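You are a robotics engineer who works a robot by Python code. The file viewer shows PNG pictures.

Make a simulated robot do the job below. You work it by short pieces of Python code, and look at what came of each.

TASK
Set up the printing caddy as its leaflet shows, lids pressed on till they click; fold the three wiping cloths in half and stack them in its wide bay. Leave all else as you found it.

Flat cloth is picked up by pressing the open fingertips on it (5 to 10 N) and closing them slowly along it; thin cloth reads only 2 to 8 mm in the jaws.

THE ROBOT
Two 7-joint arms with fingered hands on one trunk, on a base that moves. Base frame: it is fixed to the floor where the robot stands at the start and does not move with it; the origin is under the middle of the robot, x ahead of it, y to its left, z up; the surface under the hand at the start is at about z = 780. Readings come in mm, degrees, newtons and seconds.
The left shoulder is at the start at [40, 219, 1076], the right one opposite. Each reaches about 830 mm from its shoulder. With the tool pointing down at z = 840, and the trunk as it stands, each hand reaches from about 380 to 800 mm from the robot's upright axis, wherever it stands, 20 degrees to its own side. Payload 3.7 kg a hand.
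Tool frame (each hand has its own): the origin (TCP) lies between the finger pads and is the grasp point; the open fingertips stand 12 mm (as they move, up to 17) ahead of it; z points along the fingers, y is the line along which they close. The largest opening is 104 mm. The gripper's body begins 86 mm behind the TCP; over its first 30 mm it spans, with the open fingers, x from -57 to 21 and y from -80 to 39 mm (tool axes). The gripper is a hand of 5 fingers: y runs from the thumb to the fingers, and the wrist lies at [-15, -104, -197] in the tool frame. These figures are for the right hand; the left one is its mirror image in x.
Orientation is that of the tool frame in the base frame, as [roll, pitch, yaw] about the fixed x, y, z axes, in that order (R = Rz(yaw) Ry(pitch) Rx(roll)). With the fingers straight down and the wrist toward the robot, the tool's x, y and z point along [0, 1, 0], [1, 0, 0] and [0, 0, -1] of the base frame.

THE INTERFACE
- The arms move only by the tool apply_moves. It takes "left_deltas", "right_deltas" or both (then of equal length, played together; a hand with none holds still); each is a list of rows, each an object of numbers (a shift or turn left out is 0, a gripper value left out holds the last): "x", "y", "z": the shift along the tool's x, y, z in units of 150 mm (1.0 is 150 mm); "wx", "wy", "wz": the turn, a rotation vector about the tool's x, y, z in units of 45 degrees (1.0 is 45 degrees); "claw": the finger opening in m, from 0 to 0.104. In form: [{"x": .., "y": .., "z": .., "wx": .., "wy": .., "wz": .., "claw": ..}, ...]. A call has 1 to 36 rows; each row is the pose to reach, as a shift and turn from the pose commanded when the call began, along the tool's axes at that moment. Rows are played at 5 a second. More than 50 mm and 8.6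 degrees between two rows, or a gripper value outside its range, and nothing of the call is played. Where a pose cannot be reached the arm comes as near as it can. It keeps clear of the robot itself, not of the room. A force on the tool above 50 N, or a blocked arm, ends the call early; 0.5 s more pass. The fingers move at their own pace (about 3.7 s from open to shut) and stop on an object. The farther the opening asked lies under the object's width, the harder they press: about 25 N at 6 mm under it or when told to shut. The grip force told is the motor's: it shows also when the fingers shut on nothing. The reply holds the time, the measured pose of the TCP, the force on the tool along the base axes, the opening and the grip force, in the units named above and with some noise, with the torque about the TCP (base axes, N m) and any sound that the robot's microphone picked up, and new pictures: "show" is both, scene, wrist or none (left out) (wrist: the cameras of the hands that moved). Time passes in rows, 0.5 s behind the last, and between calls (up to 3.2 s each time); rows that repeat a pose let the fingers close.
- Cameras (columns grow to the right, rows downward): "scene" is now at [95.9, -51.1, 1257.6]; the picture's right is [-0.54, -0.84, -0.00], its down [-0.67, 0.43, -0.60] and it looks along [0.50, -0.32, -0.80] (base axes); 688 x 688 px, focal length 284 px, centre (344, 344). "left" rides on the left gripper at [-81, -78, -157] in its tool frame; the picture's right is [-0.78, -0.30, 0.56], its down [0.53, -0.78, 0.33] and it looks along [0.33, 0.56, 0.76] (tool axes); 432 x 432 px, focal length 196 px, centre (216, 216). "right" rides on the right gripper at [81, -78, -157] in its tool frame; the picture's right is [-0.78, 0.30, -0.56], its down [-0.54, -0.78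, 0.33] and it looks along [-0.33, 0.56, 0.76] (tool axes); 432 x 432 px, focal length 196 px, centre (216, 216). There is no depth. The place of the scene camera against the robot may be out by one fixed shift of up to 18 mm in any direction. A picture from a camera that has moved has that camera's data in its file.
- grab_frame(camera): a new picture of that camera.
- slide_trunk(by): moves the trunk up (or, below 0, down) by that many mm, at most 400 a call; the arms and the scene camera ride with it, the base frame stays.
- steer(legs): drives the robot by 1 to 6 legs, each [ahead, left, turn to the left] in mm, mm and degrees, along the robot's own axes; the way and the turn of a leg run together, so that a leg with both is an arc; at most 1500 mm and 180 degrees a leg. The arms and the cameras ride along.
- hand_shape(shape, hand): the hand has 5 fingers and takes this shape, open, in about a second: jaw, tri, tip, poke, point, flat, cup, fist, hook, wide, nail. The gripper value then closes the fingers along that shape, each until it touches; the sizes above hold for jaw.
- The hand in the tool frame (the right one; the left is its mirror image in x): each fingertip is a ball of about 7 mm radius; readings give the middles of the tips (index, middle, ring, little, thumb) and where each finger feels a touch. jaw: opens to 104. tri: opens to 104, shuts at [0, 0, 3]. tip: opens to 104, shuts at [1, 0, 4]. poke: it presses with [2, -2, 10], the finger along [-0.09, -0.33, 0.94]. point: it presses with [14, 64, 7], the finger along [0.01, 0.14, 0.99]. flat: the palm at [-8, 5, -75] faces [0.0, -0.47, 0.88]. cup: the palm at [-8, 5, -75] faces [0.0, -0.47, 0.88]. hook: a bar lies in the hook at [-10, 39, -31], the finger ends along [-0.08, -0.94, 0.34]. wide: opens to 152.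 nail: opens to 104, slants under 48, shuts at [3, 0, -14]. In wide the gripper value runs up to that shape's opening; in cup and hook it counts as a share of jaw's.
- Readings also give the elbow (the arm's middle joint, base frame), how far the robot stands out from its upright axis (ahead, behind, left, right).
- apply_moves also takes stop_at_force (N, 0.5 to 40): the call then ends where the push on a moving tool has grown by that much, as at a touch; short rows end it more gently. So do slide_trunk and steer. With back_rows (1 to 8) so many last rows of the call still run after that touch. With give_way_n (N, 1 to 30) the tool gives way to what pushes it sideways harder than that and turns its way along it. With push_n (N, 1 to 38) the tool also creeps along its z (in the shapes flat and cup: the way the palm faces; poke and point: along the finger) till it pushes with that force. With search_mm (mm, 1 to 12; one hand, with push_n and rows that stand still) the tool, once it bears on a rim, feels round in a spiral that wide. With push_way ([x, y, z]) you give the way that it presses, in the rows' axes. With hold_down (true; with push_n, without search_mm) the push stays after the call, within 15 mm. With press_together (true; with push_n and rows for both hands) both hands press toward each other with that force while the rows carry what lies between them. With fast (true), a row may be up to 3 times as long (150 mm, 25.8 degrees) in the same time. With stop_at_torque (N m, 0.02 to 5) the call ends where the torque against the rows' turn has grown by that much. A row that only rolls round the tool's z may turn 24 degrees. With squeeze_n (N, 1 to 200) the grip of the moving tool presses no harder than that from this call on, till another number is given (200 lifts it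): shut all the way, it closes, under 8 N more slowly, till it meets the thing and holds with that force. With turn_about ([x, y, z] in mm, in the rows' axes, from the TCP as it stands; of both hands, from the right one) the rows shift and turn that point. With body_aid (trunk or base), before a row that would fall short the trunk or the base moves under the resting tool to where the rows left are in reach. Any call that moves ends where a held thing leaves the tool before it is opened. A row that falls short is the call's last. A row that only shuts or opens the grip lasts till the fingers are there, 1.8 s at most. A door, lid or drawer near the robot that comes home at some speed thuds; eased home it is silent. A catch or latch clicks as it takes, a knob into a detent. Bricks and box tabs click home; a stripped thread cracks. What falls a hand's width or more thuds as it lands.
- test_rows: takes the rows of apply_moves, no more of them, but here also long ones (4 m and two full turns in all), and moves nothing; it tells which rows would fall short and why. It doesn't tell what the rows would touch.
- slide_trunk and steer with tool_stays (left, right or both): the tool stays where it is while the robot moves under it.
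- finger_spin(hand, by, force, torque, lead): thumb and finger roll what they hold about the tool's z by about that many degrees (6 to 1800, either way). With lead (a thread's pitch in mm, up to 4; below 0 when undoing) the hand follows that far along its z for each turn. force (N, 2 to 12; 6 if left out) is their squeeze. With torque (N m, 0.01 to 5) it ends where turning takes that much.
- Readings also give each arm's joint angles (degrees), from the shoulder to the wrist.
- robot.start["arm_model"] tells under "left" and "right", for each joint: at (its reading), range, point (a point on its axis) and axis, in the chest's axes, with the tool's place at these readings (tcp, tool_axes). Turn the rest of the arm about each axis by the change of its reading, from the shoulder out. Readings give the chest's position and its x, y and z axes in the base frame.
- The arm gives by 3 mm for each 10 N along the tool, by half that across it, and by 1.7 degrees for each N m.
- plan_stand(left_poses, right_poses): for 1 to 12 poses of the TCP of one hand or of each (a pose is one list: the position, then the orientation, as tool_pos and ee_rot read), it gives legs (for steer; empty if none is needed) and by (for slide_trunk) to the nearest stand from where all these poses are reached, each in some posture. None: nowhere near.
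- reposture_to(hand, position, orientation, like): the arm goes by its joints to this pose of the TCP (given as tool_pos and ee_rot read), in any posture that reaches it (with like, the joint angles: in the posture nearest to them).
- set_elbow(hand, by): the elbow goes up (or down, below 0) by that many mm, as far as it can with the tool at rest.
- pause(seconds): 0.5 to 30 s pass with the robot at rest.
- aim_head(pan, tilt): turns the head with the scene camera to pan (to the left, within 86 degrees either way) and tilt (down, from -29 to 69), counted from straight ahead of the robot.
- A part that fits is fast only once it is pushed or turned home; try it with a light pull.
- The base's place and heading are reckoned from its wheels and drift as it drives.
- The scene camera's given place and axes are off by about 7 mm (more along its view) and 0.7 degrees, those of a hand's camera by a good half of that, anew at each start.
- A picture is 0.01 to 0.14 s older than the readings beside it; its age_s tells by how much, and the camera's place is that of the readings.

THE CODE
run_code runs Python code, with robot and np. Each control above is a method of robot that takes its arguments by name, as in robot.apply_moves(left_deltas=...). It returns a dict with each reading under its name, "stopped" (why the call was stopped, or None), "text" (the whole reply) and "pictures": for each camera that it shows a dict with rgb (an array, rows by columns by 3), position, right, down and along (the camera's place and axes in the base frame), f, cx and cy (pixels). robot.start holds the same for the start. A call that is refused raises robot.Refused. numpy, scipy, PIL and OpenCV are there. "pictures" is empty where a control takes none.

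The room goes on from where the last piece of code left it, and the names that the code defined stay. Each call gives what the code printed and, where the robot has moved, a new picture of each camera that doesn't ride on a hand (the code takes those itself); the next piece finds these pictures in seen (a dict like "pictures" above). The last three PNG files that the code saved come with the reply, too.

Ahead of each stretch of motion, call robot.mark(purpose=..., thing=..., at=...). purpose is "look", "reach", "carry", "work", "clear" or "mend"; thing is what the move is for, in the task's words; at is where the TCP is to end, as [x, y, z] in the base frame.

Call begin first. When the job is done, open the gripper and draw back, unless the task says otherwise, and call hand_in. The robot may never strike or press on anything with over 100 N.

Request:
begin()

```text
The code runs in /workdir/runs/start0.
t: 0.0
left_tool_pos: [474.3, -83.3, 1048.3]
left_ee_rot: [179.8, 0.1, 90.0]
left_wrist_force: [0.0, 0.0, 0.0]
left_moment: [0.0, 0.0, 0.0]
left_gripper_width: 103.7
left_grasp_force: 0.1
left_shape: jaw
left_fingertips: [[-5.8, 57.9, 3.3], [11.2, 58.8, 4.6], [28.3, 60.0, -0.1], [43.3, 57.0, -19.0], [0.9, -58.7, 2.2]]
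left_joint angles: [108.9, 3.6, -80.0, 88.0, 71.3, -97.6, 81.7]
left_elbow: [340.0, 220.1, 1181.8]
right_tool_pos: [307.8, -429.6, 963.4]
right_ee_rot: [179.9, 0.1, 89.5]
right_wrist_force: [0.0, 0.0, 0.0]
right_moment: [0.0, 0.0, 0.0]
right_gripper_width: 103.7
right_grasp_force: 0.1
right_shape: jaw
right_fingertips: [[6.7, 58.3, 2.7], [-10.7, 59.2, 3.8], [-27.9, 58.7, 0.5], [-42.8, 57.3, -19.3], [-0.2, -59.1, 2.1]]
right_joint angles: [41.4, 131.4, -45.0, 131.5, 106.3, -37.6, 14.7]
right_elbow: [-81.1, -466.9, 1235.0]
trunk travel left (down, up): [-314.0, 158.0]
robot x, y, heading: [-0.7, -0.7, -0.1]
stands out: [550.0, 390.0, 280.0, 540.0]
chest position: [0.7, -2.3, 1075.7]
chest axes: [[1.0, 0.0, -0.0004], [0.0, 1.0, 0.0021], [0.0004, -0.0021, 1.0]]
head pan, tilt: [-32.8, 53.2]
at 0 s; pictures: scene
```

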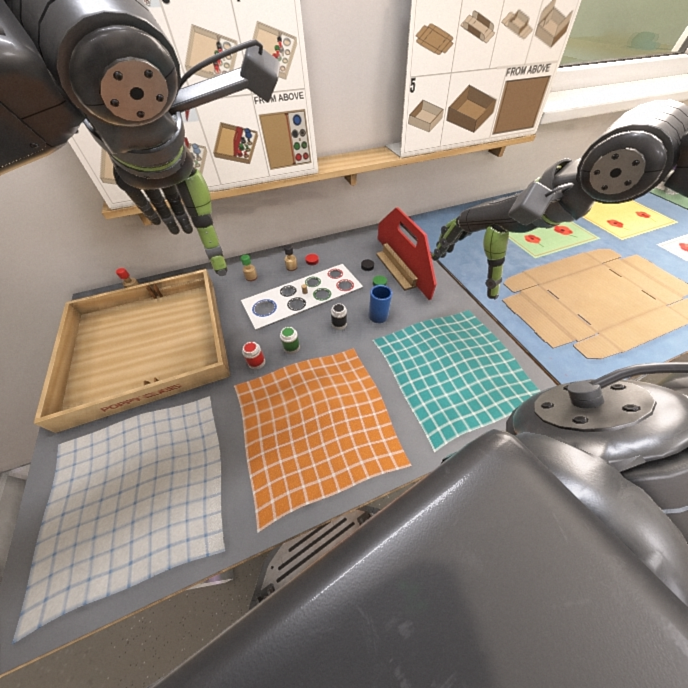

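```python
from PIL import Image
import os
print(os.getcwd())
print(robot.start.keys())
for k,v in robot.start.items():
    if k not in ('pictures','text'): print(k, v)
def save(p,name,scale=1,crop=None):
    im=Image.fromarray(p['rgb'] if isinstance(p,dict) else p)
    if crop: im=im.crop(crop)
    if scale!=1: im=im.resize((int(im.width*scale),int(im.height*scale)),Image.LANCZOS)
    im.save(name)
r=robot.grab_frame(camera='left'); print(r.keys()); 
L0=r['pictures']['left']
r=robot.grab_frame(camera='right'); R0=r['pictures']['right']
S0=robot.start['pictures']['scene']
for p in (L0,R0,S0): print({k:v for k,v in p.items() if k!='rgb'})
save(L0,'l.png',2); save(R0,'r.png',2); save(S0,'s.png',3,(60,0,460,400))
```

```text
/workdir/runs/start0
dict_keys(['stopped', 'text', 't', 'left_tool_pos', 'left_ee_rot', 'left_wrist_force', 'left_moment', 'left_gripper_width', 'left_grasp_force', 'left_shape', 'left_fingertips', 'left_joint angles', 'left_elbow', 'right_tool_pos', 'right_ee_rot', 'right_wrist_force', 'right_moment', 'right_gripper_width', 'right_grasp_force', 'right_shape', 'right_fingertips', 'right_joint angles', 'right_elbow', 'trunk travel left (down, up)', 'robot x, y, heading', 'stands out', 'chest position', 'chest axes', 'head pan, tilt', 'pictures', 'arm_model'])
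stopped None
t 0.0
left_tool_pos [474.3, -83.3, 1048.3]
left_ee_rot [179.8, 0.1, 90.0]
left_wrist_force [0.0, 0.0, 0.0]
left_moment [0.0, 0.0, 0.0]
left_gripper_width 103.7
left_grasp_force 0.1
left_shape jaw
left_fingertips [[-5.8, 57.9, 3.3], [11.2, 58.8, 4.6], [28.3, 60.0, -0.1], [43.3, 57.0, -19.0], [0.9, -58.7, 2.2]]
left_joint angles [108.9, 3.6, -80.0, 88.0, 71.3, -97.6, 81.7]
left_elbow [340.0, 220.1, 1181.8]
right_tool_pos [307.8, -429.6, 963.4]
right_ee_rot [179.9, 0.1, 89.5]
right_wrist_force [0.0, 0.0, 0.0]
right_moment [0.0, 0.0, 0.0]
right_gripper_width 103.7
right_grasp_force 0.1
right_shape jaw
right_fingertips [[6.7, 58.3, 2.7], [-10.7, 59.2, 3.8], [-27.9, 58.7, 0.5], [-42.8, 57.3, -19.3], [-0.2, -59.1, 2.1]]
right_joint angles [41.4, 131.4, -45.0, 131.5, 106.3, -37.6, 14.7]
right_elbow [-81.1, -466.9, 1235.0]
trunk travel left (down, up) [-314.0, 158.0]
robot x, y, heading [-0.7, -0.7, -0.1]
stands out [550.0, 390.0, 280.0, 540.0]
chest position [0.7, -2.3, 1075.7]
chest axes [[1.0, 0.0, -0.0004], [0.0, 1.0, 0.0021], [0.0004, -0.0021, 1.0]]
head pan, tilt [-32.8, 53.2]
arm_model {'left': {'at': [108.87, 3.62, -79.97, 88.05, 71.25, -97.59, 81.68], 'range': [[-66.0, 170.0], [-23.0, 147.0], [-147.0, 147.0], [2.0, 144.0], [-164.0, 164.0], [-115.0, 115.0], [-172.0, 172.0]], 'point': [[39.5, 152.9, 0.3], [39.5, 221.4, 0.1], [129.4, 227.5, 30.9], [339.1, 222.1, 106.3], [361.2, 132.2, 131.2], [368.1, -62.8, 170.6], [401.4, -63.1, 126.8]], 'axis': [[0.0, -1.0, 0.0021], [-0.3238, 0.002, 0.9461], [-0.9442, -0.0639, -0.323], [0.3293, -0.1758, -0.9277], [-0.0347, 0.9796, -0.1979], [-0.7877, -0.1486, -0.5978], [-0.6051, 0.0046, 0.7962]], 'slides': [False, False, False, False, False, False, False], 'tcp': [473.4, -79.0, -26.1], 'tool_axes': [[-0.0004, 1.0, -0.0061], [1.0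, 0.0004, 0.0041], [0.0041, -0.0061, -1.0]]}, 'right': {'at': [41.36, 131.37, -45.04, 131.45, 106.32, -37.56, 14.74], 'range': [[-66.0, 170.0], [-23.0, 147.0], [-147.0, 147.0], [2.0, 144.0], [-164.0, 164.0], [-115.0, 115.0], [-172.0, 172.0]], 'point': [[39.5, -148.3, 0.9], [39.5, -216.8, 1.1], [-2.0, -288.2, 48.4], [-81.4, -463.9, 160.3], [12.7, -467.7, 142.7], [201.8, -438.7, 87.5], [235.0, -439.2, 43.7]], 'axis': [[0.0, -1.0, 0.0021], [-0.7503, -0.0014, -0.6611], [-0.4369, -0.7494, 0.4975], [0.1803, 0.4689, 0.8646], [0.9497, 0.1457, -0.2771], [0.1949, -0.9678, 0.1593], [0.6035, -0.0097, -0.7973]], 'slides': [False, False, False, False, False, False, False], 'tcp': [306.7, -425.7, -109.6], 'tool_axes': [[0.0081, 0.9999, -0.006], [1.0, -0.0081, 0.0022], [0.0022, -0.006, -1.0]]}}
dict_keys(['stopped', 'text', 'taken', 'pictures'])
{'position': array([ 395.7, -163.9, 1205.5]), 'right': array([-0.294 , -0.7773, -0.5562]), 'down': array([-0.7765,  0.5336, -0.3351]), 'along': array([ 0.5573,  0.3333, -0.7605]), 'f': 196.4, 'cx': 216.0, 'cy': 216.0, 'age_s': 0.042}
{'position': array([ 228.9, -348.5, 1121.2]), 'right': array([ 0.2898, -0.7773,  0.5583]), 'down': array([-0.7808, -0.5293, -0.3317]), 'along': array([ 0.5534, -0.3398, -0.7604]), 'f': 196.4, 'cx': 216.0, 'cy': 216.0, 'age_s': 0.044}
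{'position': array([  95.9,  -51.1, 1257.6]), 'right': array([-0.541 , -0.841 , -0.0015]), 'down': array([-0.6738,  0.4345, -0.5977]), 'along': array([ 0.5033, -0.3223, -0.8017]), 'f': 284.0, 'cx': 344.0, 'cy': 344.0, 'age_s': 0.021}
at 0 s; pictures: l.png, r.png, s.png
```

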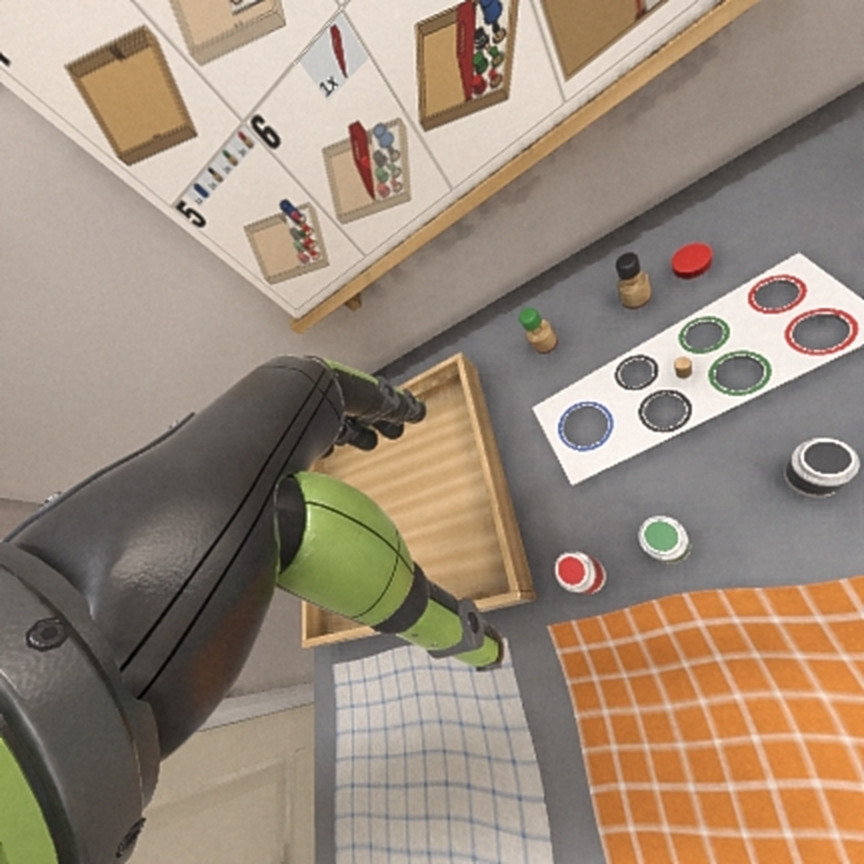

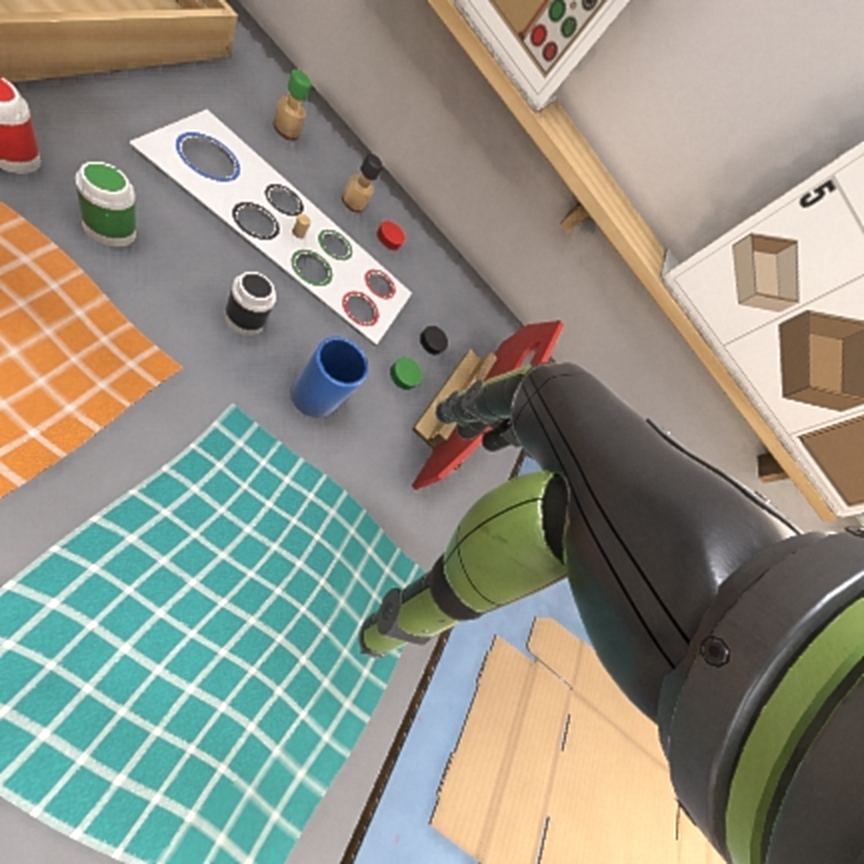

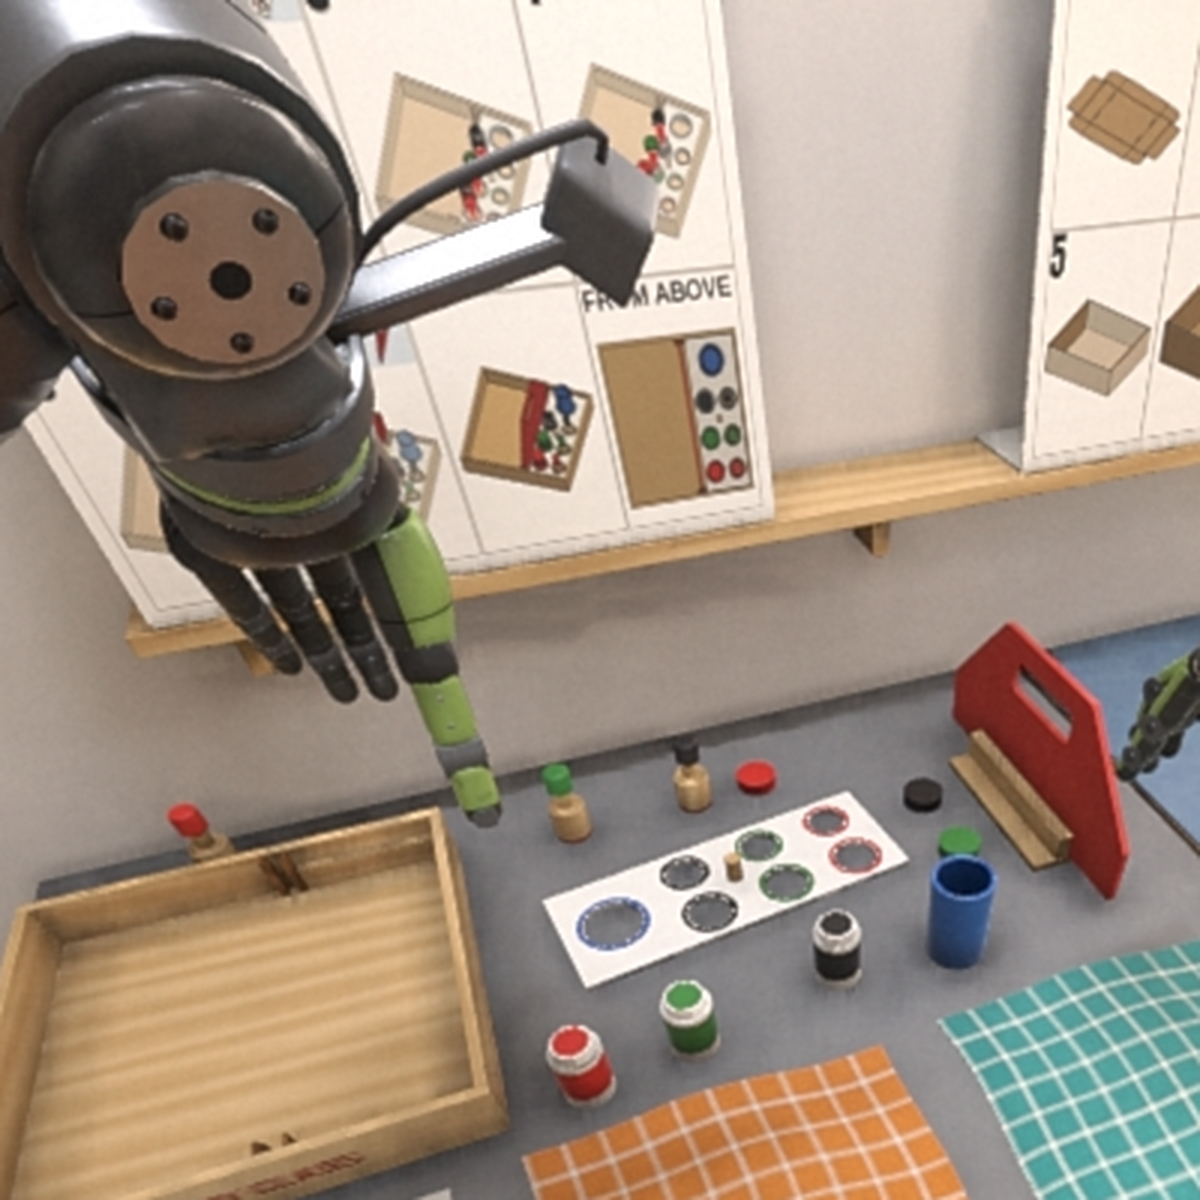

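```python
from scipy.spatial.transform import Rotation as Rot, Slerp
import cv2
np.set_printoptions(precision=1,suppress=True,linewidth=160)
def ray(p,u,v):
    d=p['along']+p['right']*(u-p['cx'])/p['f']+p['down']*(v-p['cy'])/p['f']
    return np.array(p['position'],float), d/np.linalg.norm(d)
def onz(p,u,v,z):
    o,d=ray(p,u,v); return o+d*(z-o[2])/d[2]
def proj(p,X):
    X=np.asarray(X,float)-p['position']
    return np.stack([p['cx']+p['f']*(X@p['right'])/(X@p['along']),p['cy']+p['f']*(X@p['down'])/(X@p['along'])],-1)
def tri(*obs):
    A=np.zeros((3,3));b=np.zeros(3)
    for p,u,v in obs:
        o,d=ray(p,u,v);M=np.eye(3)-np.outer(d,d);A+=M;b+=M@o
    X=np.linalg.solve(A,b)
    res=[np.linalg.norm(np.cross(X-ray(p,u,v)[0],ray(p,u,v)[1])) for p,u,v in obs]
    return X,np.array(res)
def rect(p,z,x0,x1,y0,y1,s=2.0):
    # top view: up = +x, left = +y
    H=int((x1-x0)*s);W=int((y1-y0)*s)
    xs=x1-(np.arange(H)+.5)/s; ys=y1-(np.arange(W)+.5)/s
    X=np.stack(np.broadcast_arrays(xs[:,None],ys[None,:],z),-1)
    uv=proj(p,X).astype(np.float32)
    behind=((X-p['position'])@p['along'])<=0
    im=cv2.remap(p['rgb'],uv[...,0]-0.5,uv[...,1]-0.5,cv2.INTER_CUBIC)
    im[behind]=0
    return im
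def grid(im,x0,x1,y0,y1,s,step=50):
    im=im.copy()
    for x in np.arange(np.ceil(x0/step)*step,x1,step):
        r=int((x1-x)*s); cv2.line(im,(0,r),(im.shape[1],r),(255,255,0),1); cv2.putText(im,str(int(x)),(2,r-2),0,0.4,(0,0,255),1)
    for y in np.arange(np.ceil(y0/step)*step,y1,step):
        c=int((y1-y)*s); cv2.line(im,(c,0),(c,im.shape[0]),(255,255,0),1); cv2.putText(im,str(int(y)),(c+2,12),0,0.4,(0,0,255),1)
    return im
b=(150,800,-600,400)
save(grid(rect(S0,780,*b,1.3),*b,1.3),'top.png')
# checks
print('green sponge top', tri((S0,60+556/3,773/3),(L0,529/2,317/2),(R0,300/2,78/2)))
print('red lid', tri((S0,60+756/3,775/3),(L0,692/2,258/2),(R0,392/2,233/2)))
print('plate corner', tri((S0,60+849/3,793/3),(L0,800/2,254/2),(R0,411/2,294/2)))
print('plate corner', tri((S0,60+543/3,903/3),(L0,533/2,408/2),(R0,207/2,110/2)))
print('plate corner', tri((S0,60+588/3,987/3),(L0,574/2,484/2),(R0,131/2,143/2)))
print('ledge L end', tri((S0,60+127/3,635/3),(L0,292/2,325/2)))
print('leaflet corner', tri((S0,60+773/3,518/3),(R0,541/2,110/2)))
```

```text
green sponge top (array([ 735.7, -169.8,  825.9]), array([ 9.5,  1.9, 10.5]))
red lid (array([ 709.3, -343. ,  771.7]), array([11. ,  5.6,  8.6]))
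plate corner (array([ 642.5, -404.3,  768.2]), array([10.8,  5.9,  7.9]))
plate corner (array([ 663.4, -113. ,  765.2]), array([ 8.8,  3.3, 11.7]))
plate corner (array([ 551.3, -109.5,  770.4]), array([ 7.4,  4.8, 10.9]))
ledge L end (array([815. ,  58.2, 971.5]), array([7.4, 7.4]))
leaflet corner (array([ 734.3, -391.8,  976.8]), array([12.7, 12.7]))
at 0 s; pictures: top.png
```

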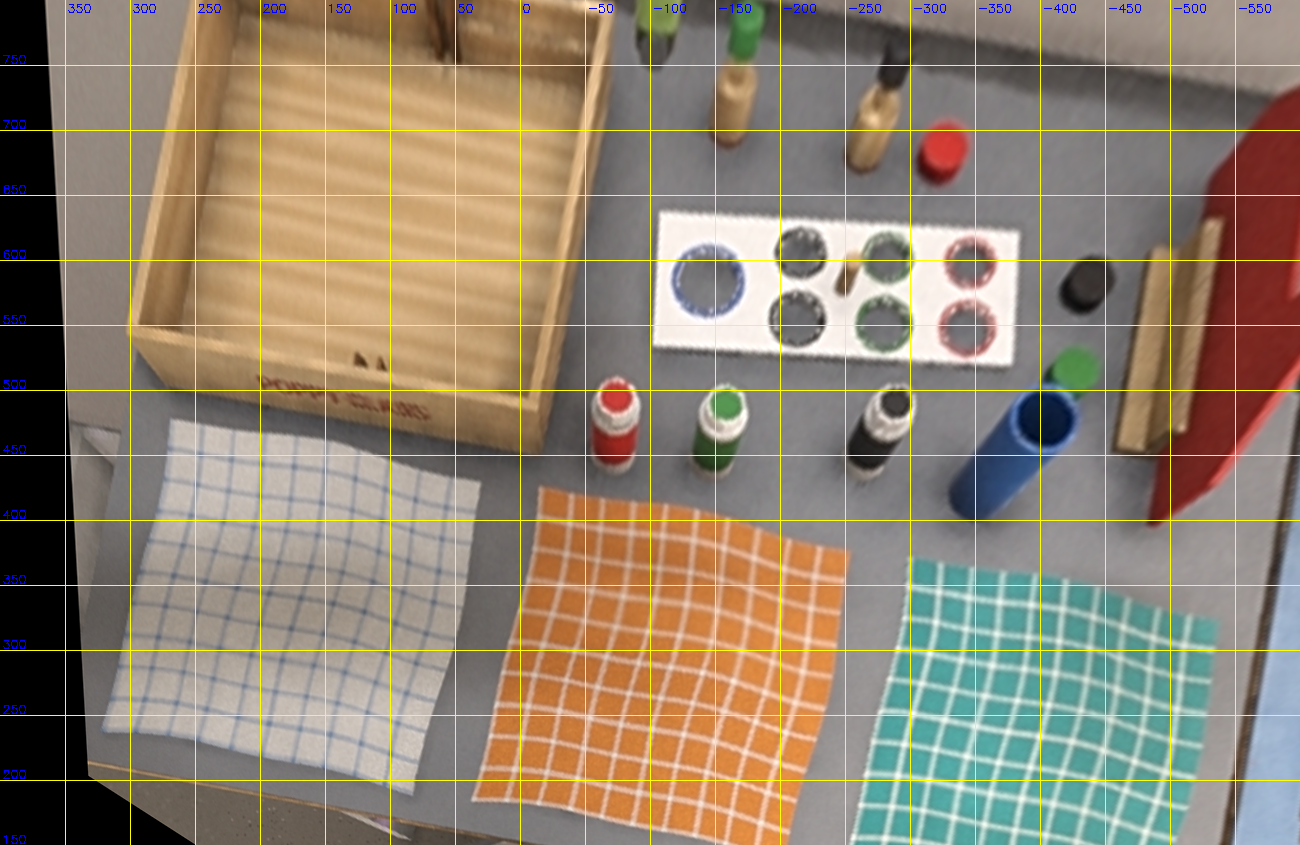

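```python
ST={'r':robot.start}
def RM(e): return Rot.from_euler('xyz',e,degrees=True).as_matrix()
def EU(R): return Rot.from_matrix(R).as_euler('xyz',degrees=True)
def cur(h):
    r=ST['r']; return np.array(r[h+'_tool_pos'],float), RM(r[h+'_ee_rot'])
CMD={'left':None,'right':None}
def base(h):
    return CMD[h] if CMD[h] is not None else cur(h)
def Rz(a): return Rot.from_euler('z',a,degrees=True).as_matrix()
def Rx(a): return Rot.from_euler('x',a,degrees=True).as_matrix()
def Ry(a): return Rot.from_euler('y',a,degrees=True).as_matrix()
R0d=np.array([[0,1,0],[1,0,0],[0,0,-1.]]).T
def down(yaw=0,tilt=0,roll=0):
    # yaw: heading of tool y (thumb->fingers) ; tilt>0: fingers point forward (along heading); roll about heading
    return Rz(yaw)@Rx(roll)@Ry(-tilt)@R0d
def torow(h,p,R,claw=None,b=None):
    p0,Rb=b if b is not None else base(h)
    d=Rb.T@(np.asarray(p,float)-p0)/150; w=Rot.from_matrix(Rb.T@R).as_rotvec(degrees=True)/45
    row=dict(x=float(d[0]),y=float(d[1]),z=float(d[2]),wx=float(w[0]),wy=float(w[1]),wz=float(w[2]))
    if claw is not None: row['claw']=float(np.clip(claw/1000,0,0.152))
    return row
def path(h,wps,step=40,astep=7.5,blend=0,n=None,start=None):
    """wps: list of (p,R) -> list of (p,R) rows; corners rounded by blend mm"""
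    p0,Rb=start if start is not None else base(h)
    P=[p0]+[np.asarray(w[0],float) for w in wps]; Rs=[Rb]
    for w in wps: Rs.append(Rs[-1] if w[1] is None else w[1])
    # dense param
    dp=[];dR=[]
    for i in range(len(wps)):
        sl=Slerp([0,1],Rot.from_matrix([Rs[i],Rs[i+1]]))
        L=np.linalg.norm(P[i+1]-P[i]); A=np.degrees(Rot.from_matrix(Rs[i].T@Rs[i+1]).magnitude())
        m=max(2,int(max(L,A*4)))
        t=np.arange(m)/m
        dp+=list(P[i]+t[:,None]*(P[i+1]-P[i])); dR+=list(sl(t).as_matrix())
    dp.append(P[-1]); dR.append(Rs[-1]); dp=np.array(dp); dR=np.array(dR)
    if blend>0:
        N=len(dp); q=dp.copy()
        for i in range(N):
            k=int(min(blend,i,N-1-i)); q[i]=dp[i-k:i+k+1].mean(0)
        dp=q
    ds=np.linalg.norm(np.diff(dp,axis=0),axis=1)/step
    da=np.degrees(Rot.from_matrix(np.einsum('nji,njk->nik',dR[:-1],dR[1:])).magnitude())/astep
    s=np.r_[0,np.cumsum(np.maximum(ds,da)+1e-9)]
    if n is None: n=max(1,int(np.ceil(s[-1]-1e-3)))
    out=[]
    for t in np.linspace(0,s[-1],n+1)[1:]:
        i=min(np.searchsorted(s,t)-1,len(s)-2); i=max(i,0); f=np.clip((t-s[i])/(s[i+1]-s[i]),0,1)
        Rr=Slerp([0,1],Rot.from_matrix([dR[i],dR[i+1]]))([f]).as_matrix()[0]
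        out.append((dp[i]+f*(dp[i+1]-dp[i]),Rr))
    return out
def brief(r,hs=('left','right')):
    print('t',r.get('t'),'stopped:',r.get('stopped'))
    for h in hs:
        print(' ',h,r[h+'_tool_pos'],r[h+'_ee_rot'],'F',r[h+'_wrist_force'],'M',r[h+'_moment'],'w',r[h+'_gripper_width'],'gf',r[h+'_grasp_force'],r[h+'_shape'],'q',r[h+'_joint angles'])
    known=('t:','left_','right_','trunk travel','robot x','stands out','chest ','head pan')
    for l in r['text'].split('\n'):
        if (not l.startswith(known)) or 'touch' in l or 'mean' in l: print('  >',l)
PICS=[]
def upd(r):
    ST['r']=r
    for k,p in r.get('pictures',{}).items(): p['cam']=k; PICS.append(p)
    return r
def mkrows(h,poses,claw=None):
    rows=[]
    for i,(p,R) in enumerate(poses):
        c=claw[i] if isinstance(claw,(list,np.ndarray)) else claw
        rows.append(torow(h,p,R,c))
    return rows
def play(L=None,R=None,cl=None,cr=None,quiet=False,**kw):
    a={}
    if L is not None and R is not None:
        n=max(len(L),len(R))
        if isinstance(cl,list): cl=cl+[cl[-1]]*(n-len(L))
        if isinstance(cr,list): cr=cr+[cr[-1]]*(n-len(R))
        L=L+[L[-1]]*(n-len(L)); R=R+[R[-1]]*(n-len(R))
    if L is not None: a['left_deltas']=mkrows('left',L,cl)
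    if R is not None: a['right_deltas']=mkrows('right',R,cr)
    r=upd(robot.apply_moves(**a,**kw))
    for h,ps in (('left',L),('right',R)):
        if ps is None: continue
        ok=r['stopped'] is None and not any(k in kw for k in('push_n','give_way_n','search_mm')) and np.linalg.norm(np.array(r[h+'_tool_pos'])-ps[-1][0])<4
        CMD[h]=(np.array(ps[-1][0],float),ps[-1][1]) if ok else None
    if not quiet: brief(r,[h for h,ps in (('left',L),('right',R)) if ps is not None])
    return r
def mv(h,poses,claw=None,**kw):
    return play(L=poses,cl=claw,**kw) if h=='left' else play(R=poses,cr=claw,**kw)
def test(h,poses):
    r=robot.test_rows(**{h+'_deltas':mkrows(h,poses)}); print(r['text']); return r
def snap(c):
    p=robot.grab_frame(camera=c)['pictures'][c]; p['cam']=c; PICS.append(p); return p
def mark(purpose,thing,at): robot.mark(purpose=purpose,thing=thing,at=[float(x) for x in at])
print(EU(down()))
tgt=np.array([480,260,1030.])
ps=path('left',[(tgt,down(0))])
test('left',ps)
mark('look','leaflet',tgt)
r=mv('left',ps)
r=upd(robot.aim_head(pan=-10,tilt=22)); S1=r['pictures']['scene']; brief(r)
L1=snap('left')
save(S1,'s.png',2); save(L1,'l.png',2)
```

```text
[180.   0.  90.]
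every row is in reach
left fingertips at the last pose, as now bent (base frame): [[537.0, 255.0, 1028.0], [538.0, 272.0, 1027.0], [539.0, 289.0, 1031.0], [536.0, 304.0, 1050.0], [420.0, 261.0, 1029.0]]
t 2.4 stopped: None
  left [479.4, 260.8, 1030.2] [179.7, 0.1, 90.0] F [-0.4, 0.2, -0.3] M [-0.03, -0.08, 0.0] w 103.7 gf 0.1 jaw q [101.2, 61.3, -73.8, 112.9, 76.1, -88.4, 50.1]
  > left joints allow a turn about the tool's z of: [150.0, -140.0]
t 3.8 stopped: None
  left [479.5, 260.5, 1030.3] [179.7, 0.0, 90.1] F [0.0, -0.2, -0.1] M [0.02, 0.0, 0.02] w 103.7 gf 0.0 jaw q [101.3, 61.2, -73.9, 112.9, 76.1, -88.4, 50.2]
  right [307.2, -428.9, 963.8] [179.9, 0.1, 89.5] F [0.0, 0.0, 0.0] M [0.0, -0.01, 0.01] w 103.7 gf 0.0 jaw q [41.4, 131.3, -45.3, 131.3, 106.4, -37.5, 14.5]
at 4 s; pictures: scene, s.png, l.png
```

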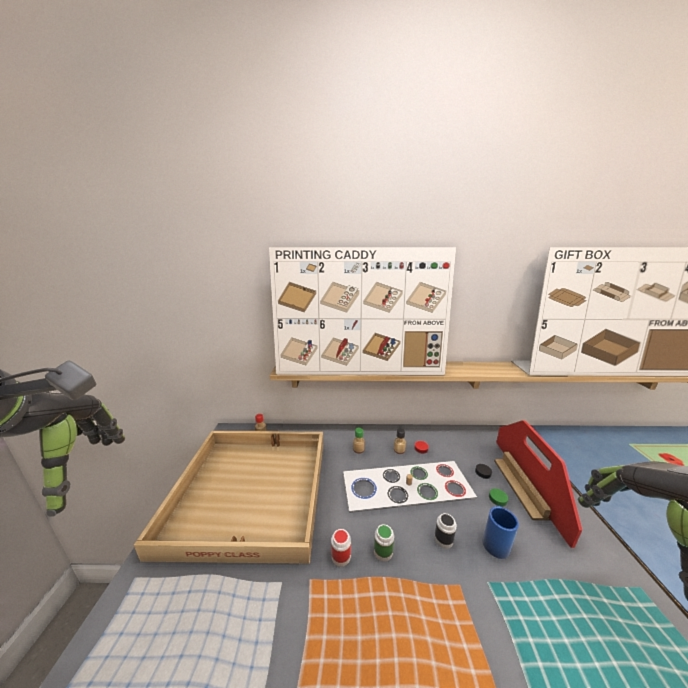

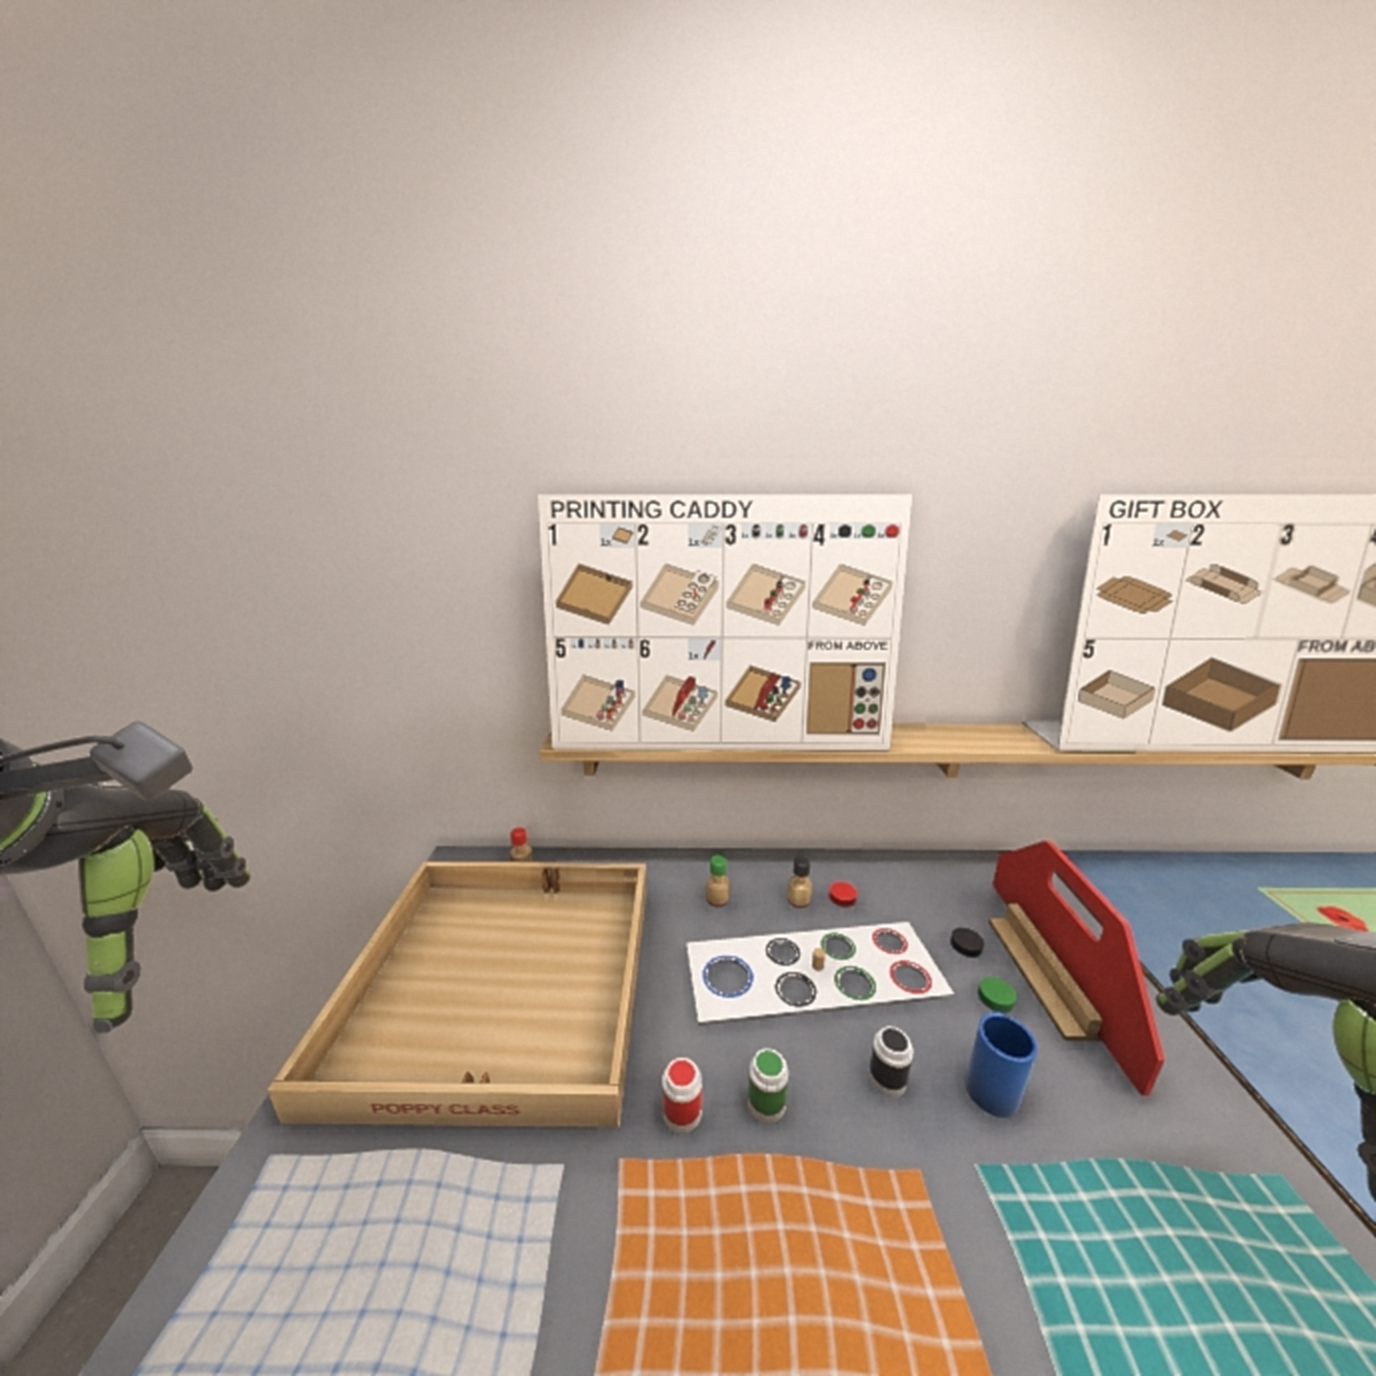

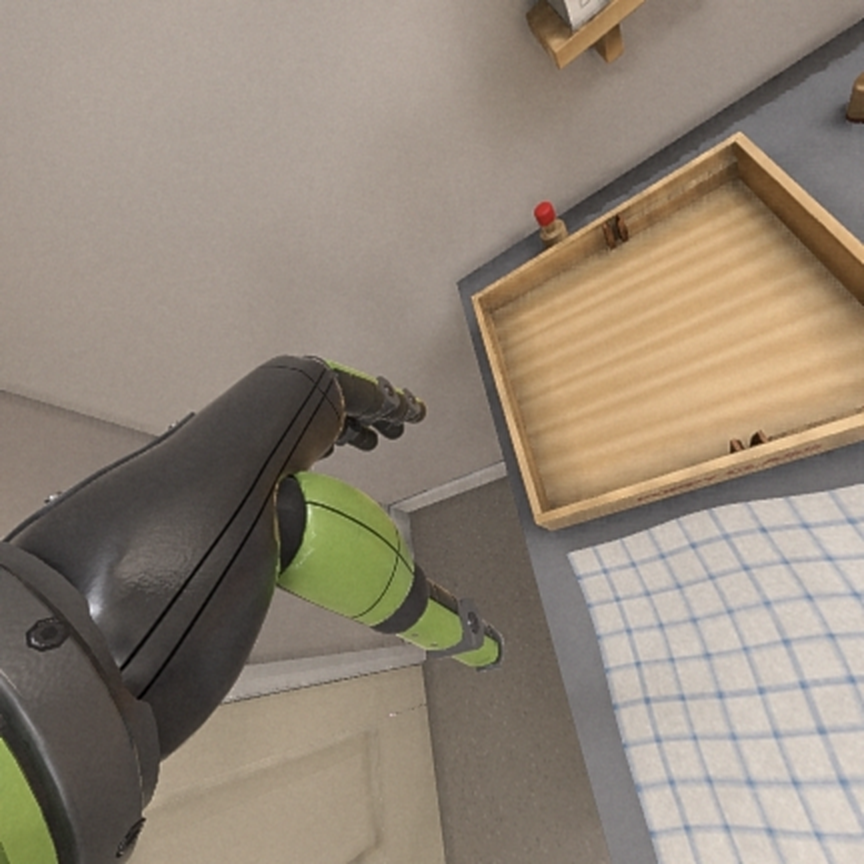

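```python
def snapavg(c,n=6):
    ps=[robot.grab_frame(camera=c)['pictures'][c] for _ in range(n)]
    p=dict(ps[-1]); p['rgb']=np.mean([q['rgb'].astype(float) for q in ps],0).round().astype(np.uint8); p['cam']=c; PICS.append(p); return p
S1=snapavg('scene',8)
save(S1,'a.png',7,(265,242,460,380))
save(S1,'b.png',3.2,(120,400,600,600))
print({k:v for k,v in S1.items() if k!='rgb'})
```

```text
{'position': array([ 135.3,  -20.8, 1315.6]), 'right': array([-0.2, -1. , -0. ]), 'down': array([-0.4,  0.1, -0.9]), 'along': array([ 0.9, -0.2, -0.4]), 'f': 284.0, 'cx': 344.0, 'cy': 344.0, 'age_s': 0.016, 'cam': 'scene'}
at 4 s; pictures: a.png, b.png
```

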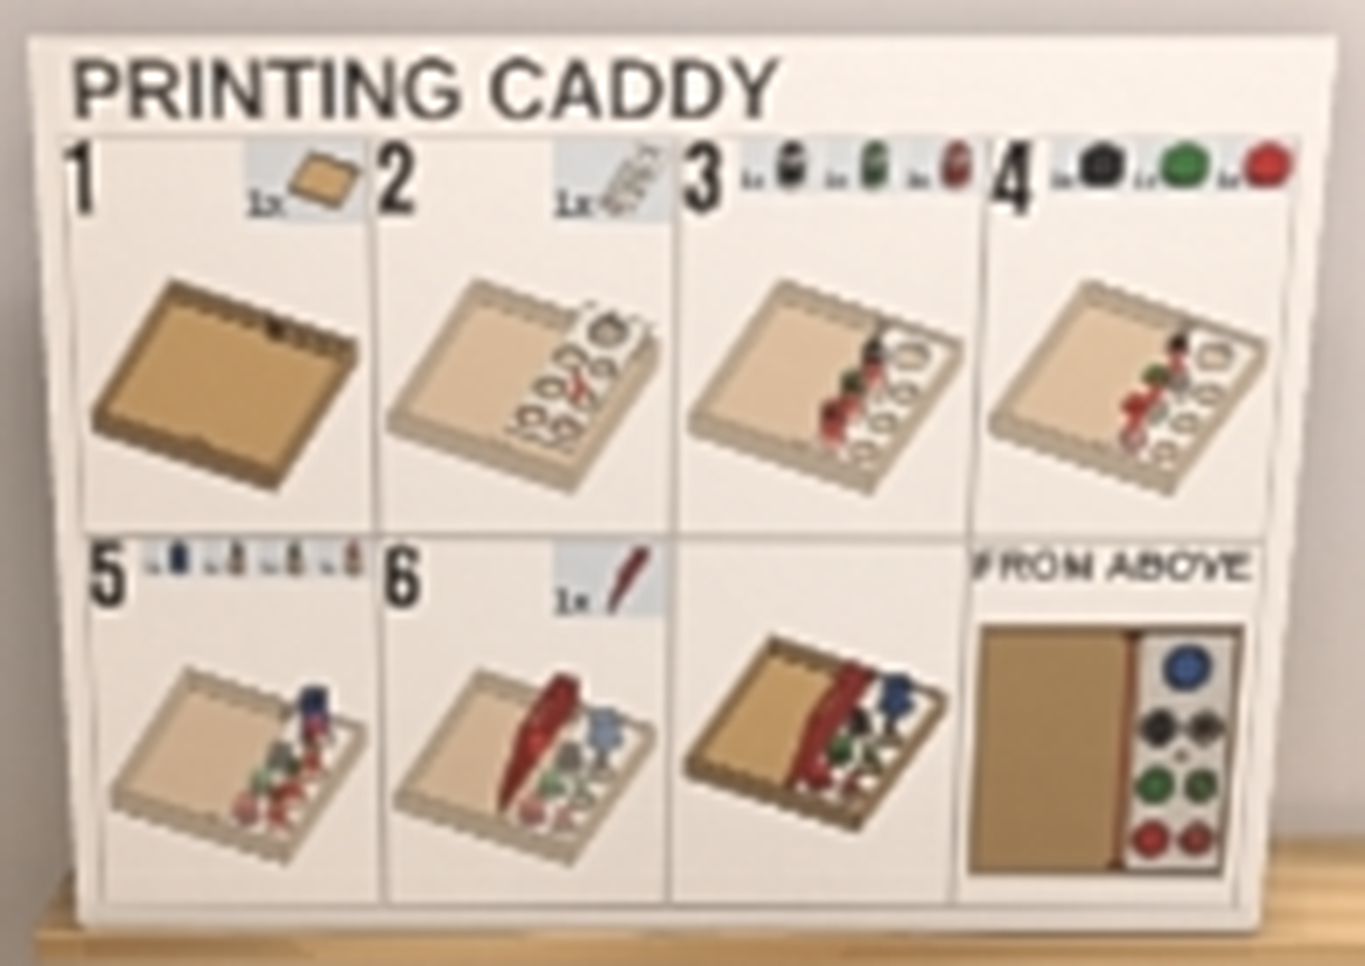

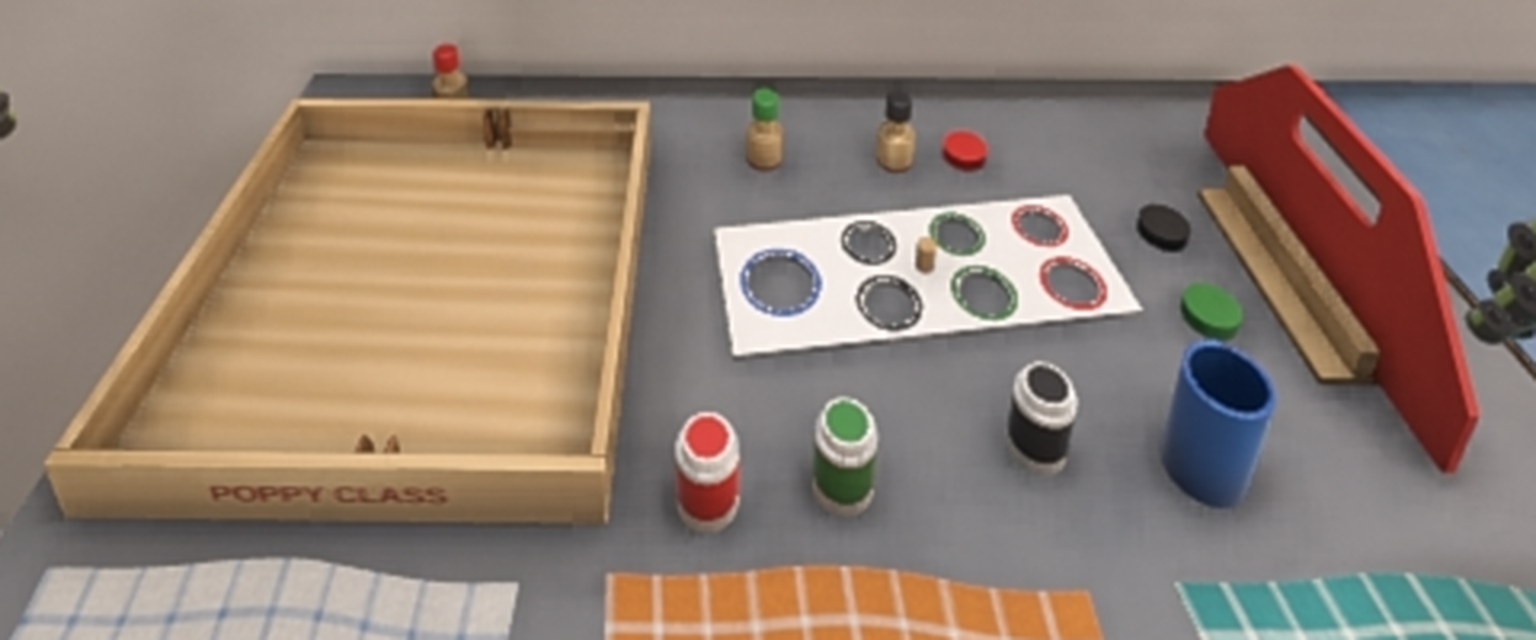

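```python
def zoom(p,name,crop,scale=None,pts=None,lines=None,ticks=10,gain=1.0):
    x0,y0,x1,y1=[int(round(c)) for c in crop]
    if scale is None: scale=min(1300/(x1-x0),1000/(y1-y0))
    im=Image.fromarray(np.clip(p['rgb'].astype(float)*gain,0,255).astype(np.uint8)).crop((x0,y0,x1,y1)); im=np.array(im.resize((int(im.width*scale),int(im.height*scale)),Image.BICUBIC))
    f=lambda q:(int(round((q[0]-x0)*scale*16)),int(round((q[1]-y0)*scale*16)))
    if ticks:
        for x in range((x0//ticks+1)*ticks,x1,ticks):
            c=int((x-x0)*scale); cv2.line(im,(c,0),(c,8),(255,255,0),1); cv2.putText(im,str(x),(c-12,20),0,0.4,(0,0,255),1)
        for y in range((y0//ticks+1)*ticks,y1,ticks):
            c=int((y-y0)*scale); cv2.line(im,(0,c),(8,c),(255,255,0),1); cv2.putText(im,str(y),(10,c+4),0,0.4,(0,0,255),1)
    if pts is not None:
        for q in pts: cv2.circle(im,f(q),3*16,(255,0,255),1,cv2.LINE_AA,4)
    if lines is not None:
        for ln in lines:
            for a,b_ in zip(ln[:-1],ln[1:]): cv2.line(im,f(a),f(b_),(0,255,255),1,cv2.LINE_AA,4)
    if name: Image.fromarray(im).save(name); print(name,'origin',x0,y0,'scale',round(scale,3))
    return im
L1=snapavg('left'); R1=snapavg('right')
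zoom(S0,'a.png',(230,230,450,380),6)
zoom(L0,'b.png',(215,110,432,330),5)
zoom(R1,'c.png',(0,0,290,260),4);
```

```text
a.png origin 230 230 scale 6
b.png origin 215 110 scale 5
c.png origin 0 0 scale 4
at 4 s; pictures: a.png, b.png, c.png
```

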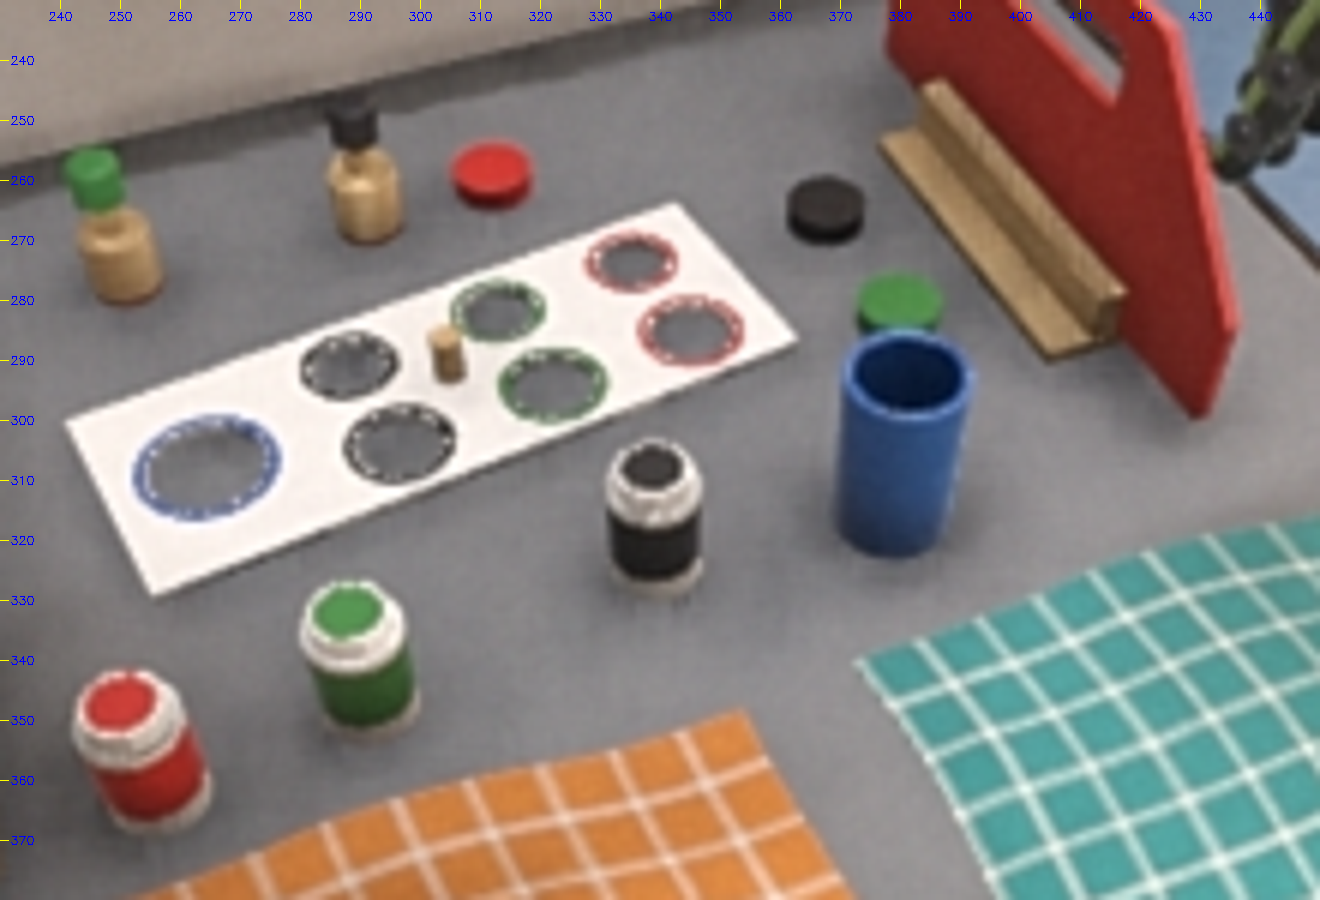

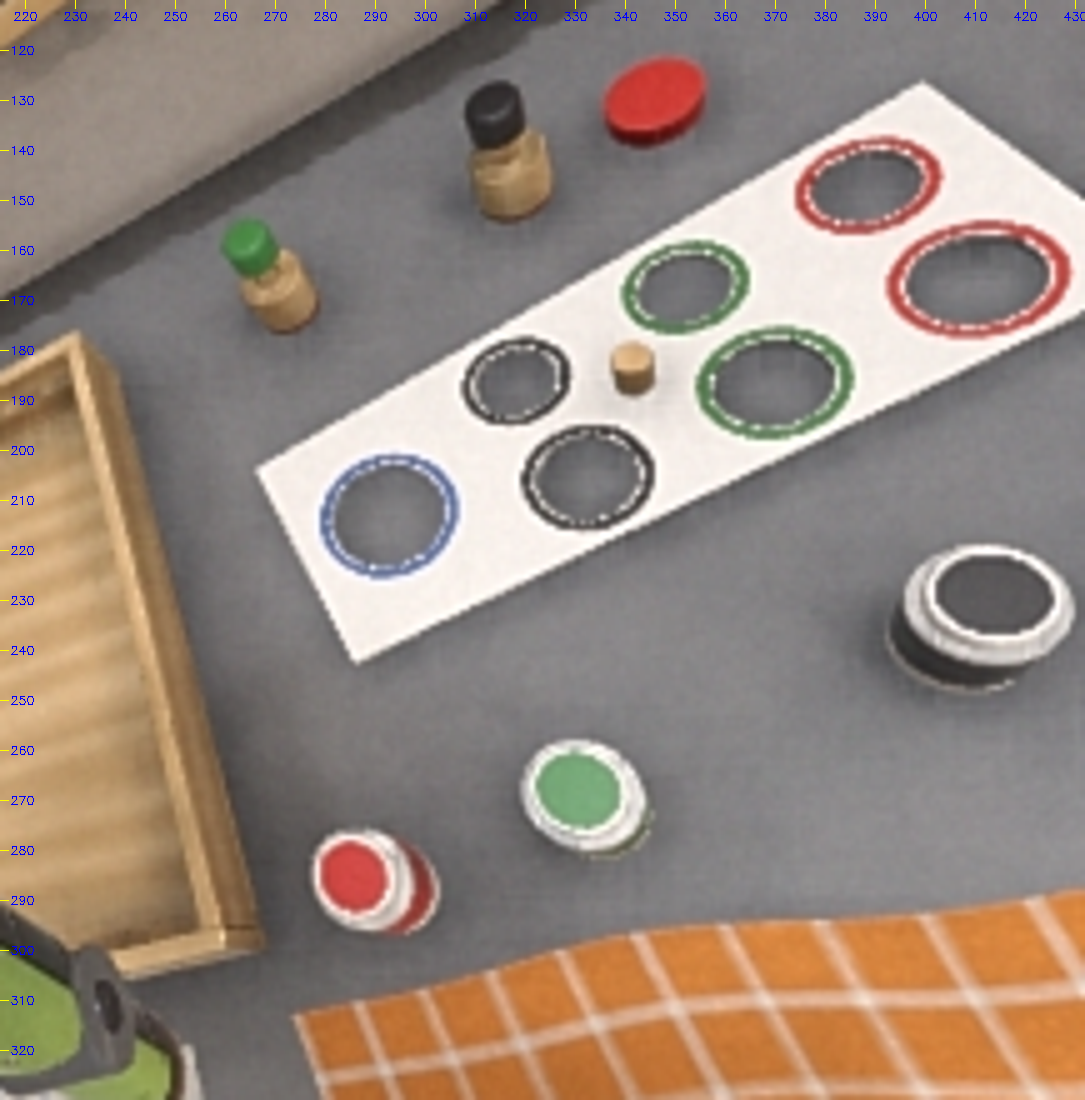

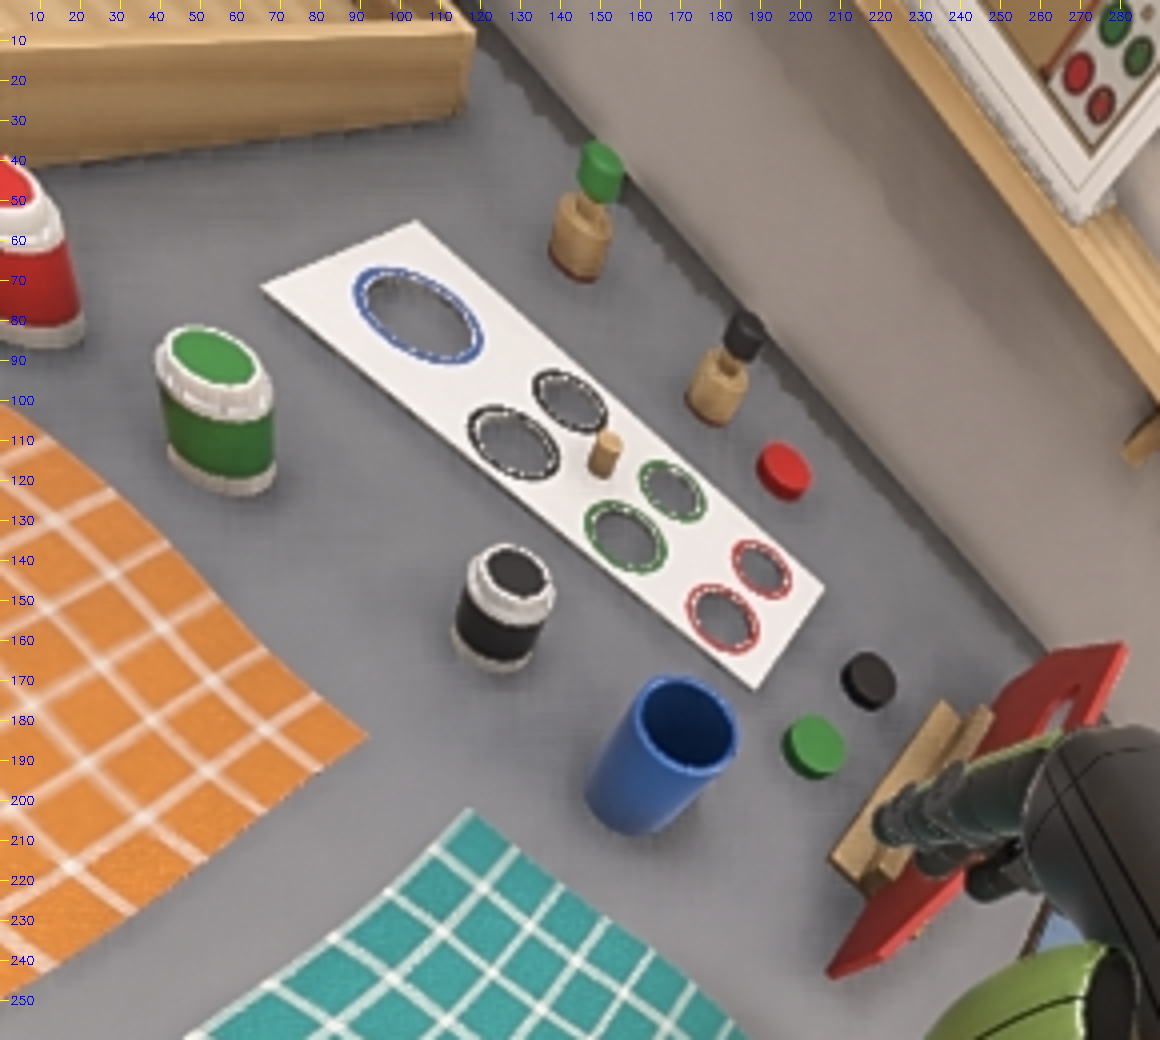

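```python
zoom(S1,'a.png',(330,410,600,600),5)
zoom(L1,'b.png',(215,40,432,300),4.5)
zoom(S0,'c.png',(20,250,250,440),5.5);
```

```text
a.png origin 330 410 scale 5
b.png origin 215 40 scale 4.5
c.png origin 20 250 scale 5.5
at 4 s; pictures: a.png, b.png, c.png
```

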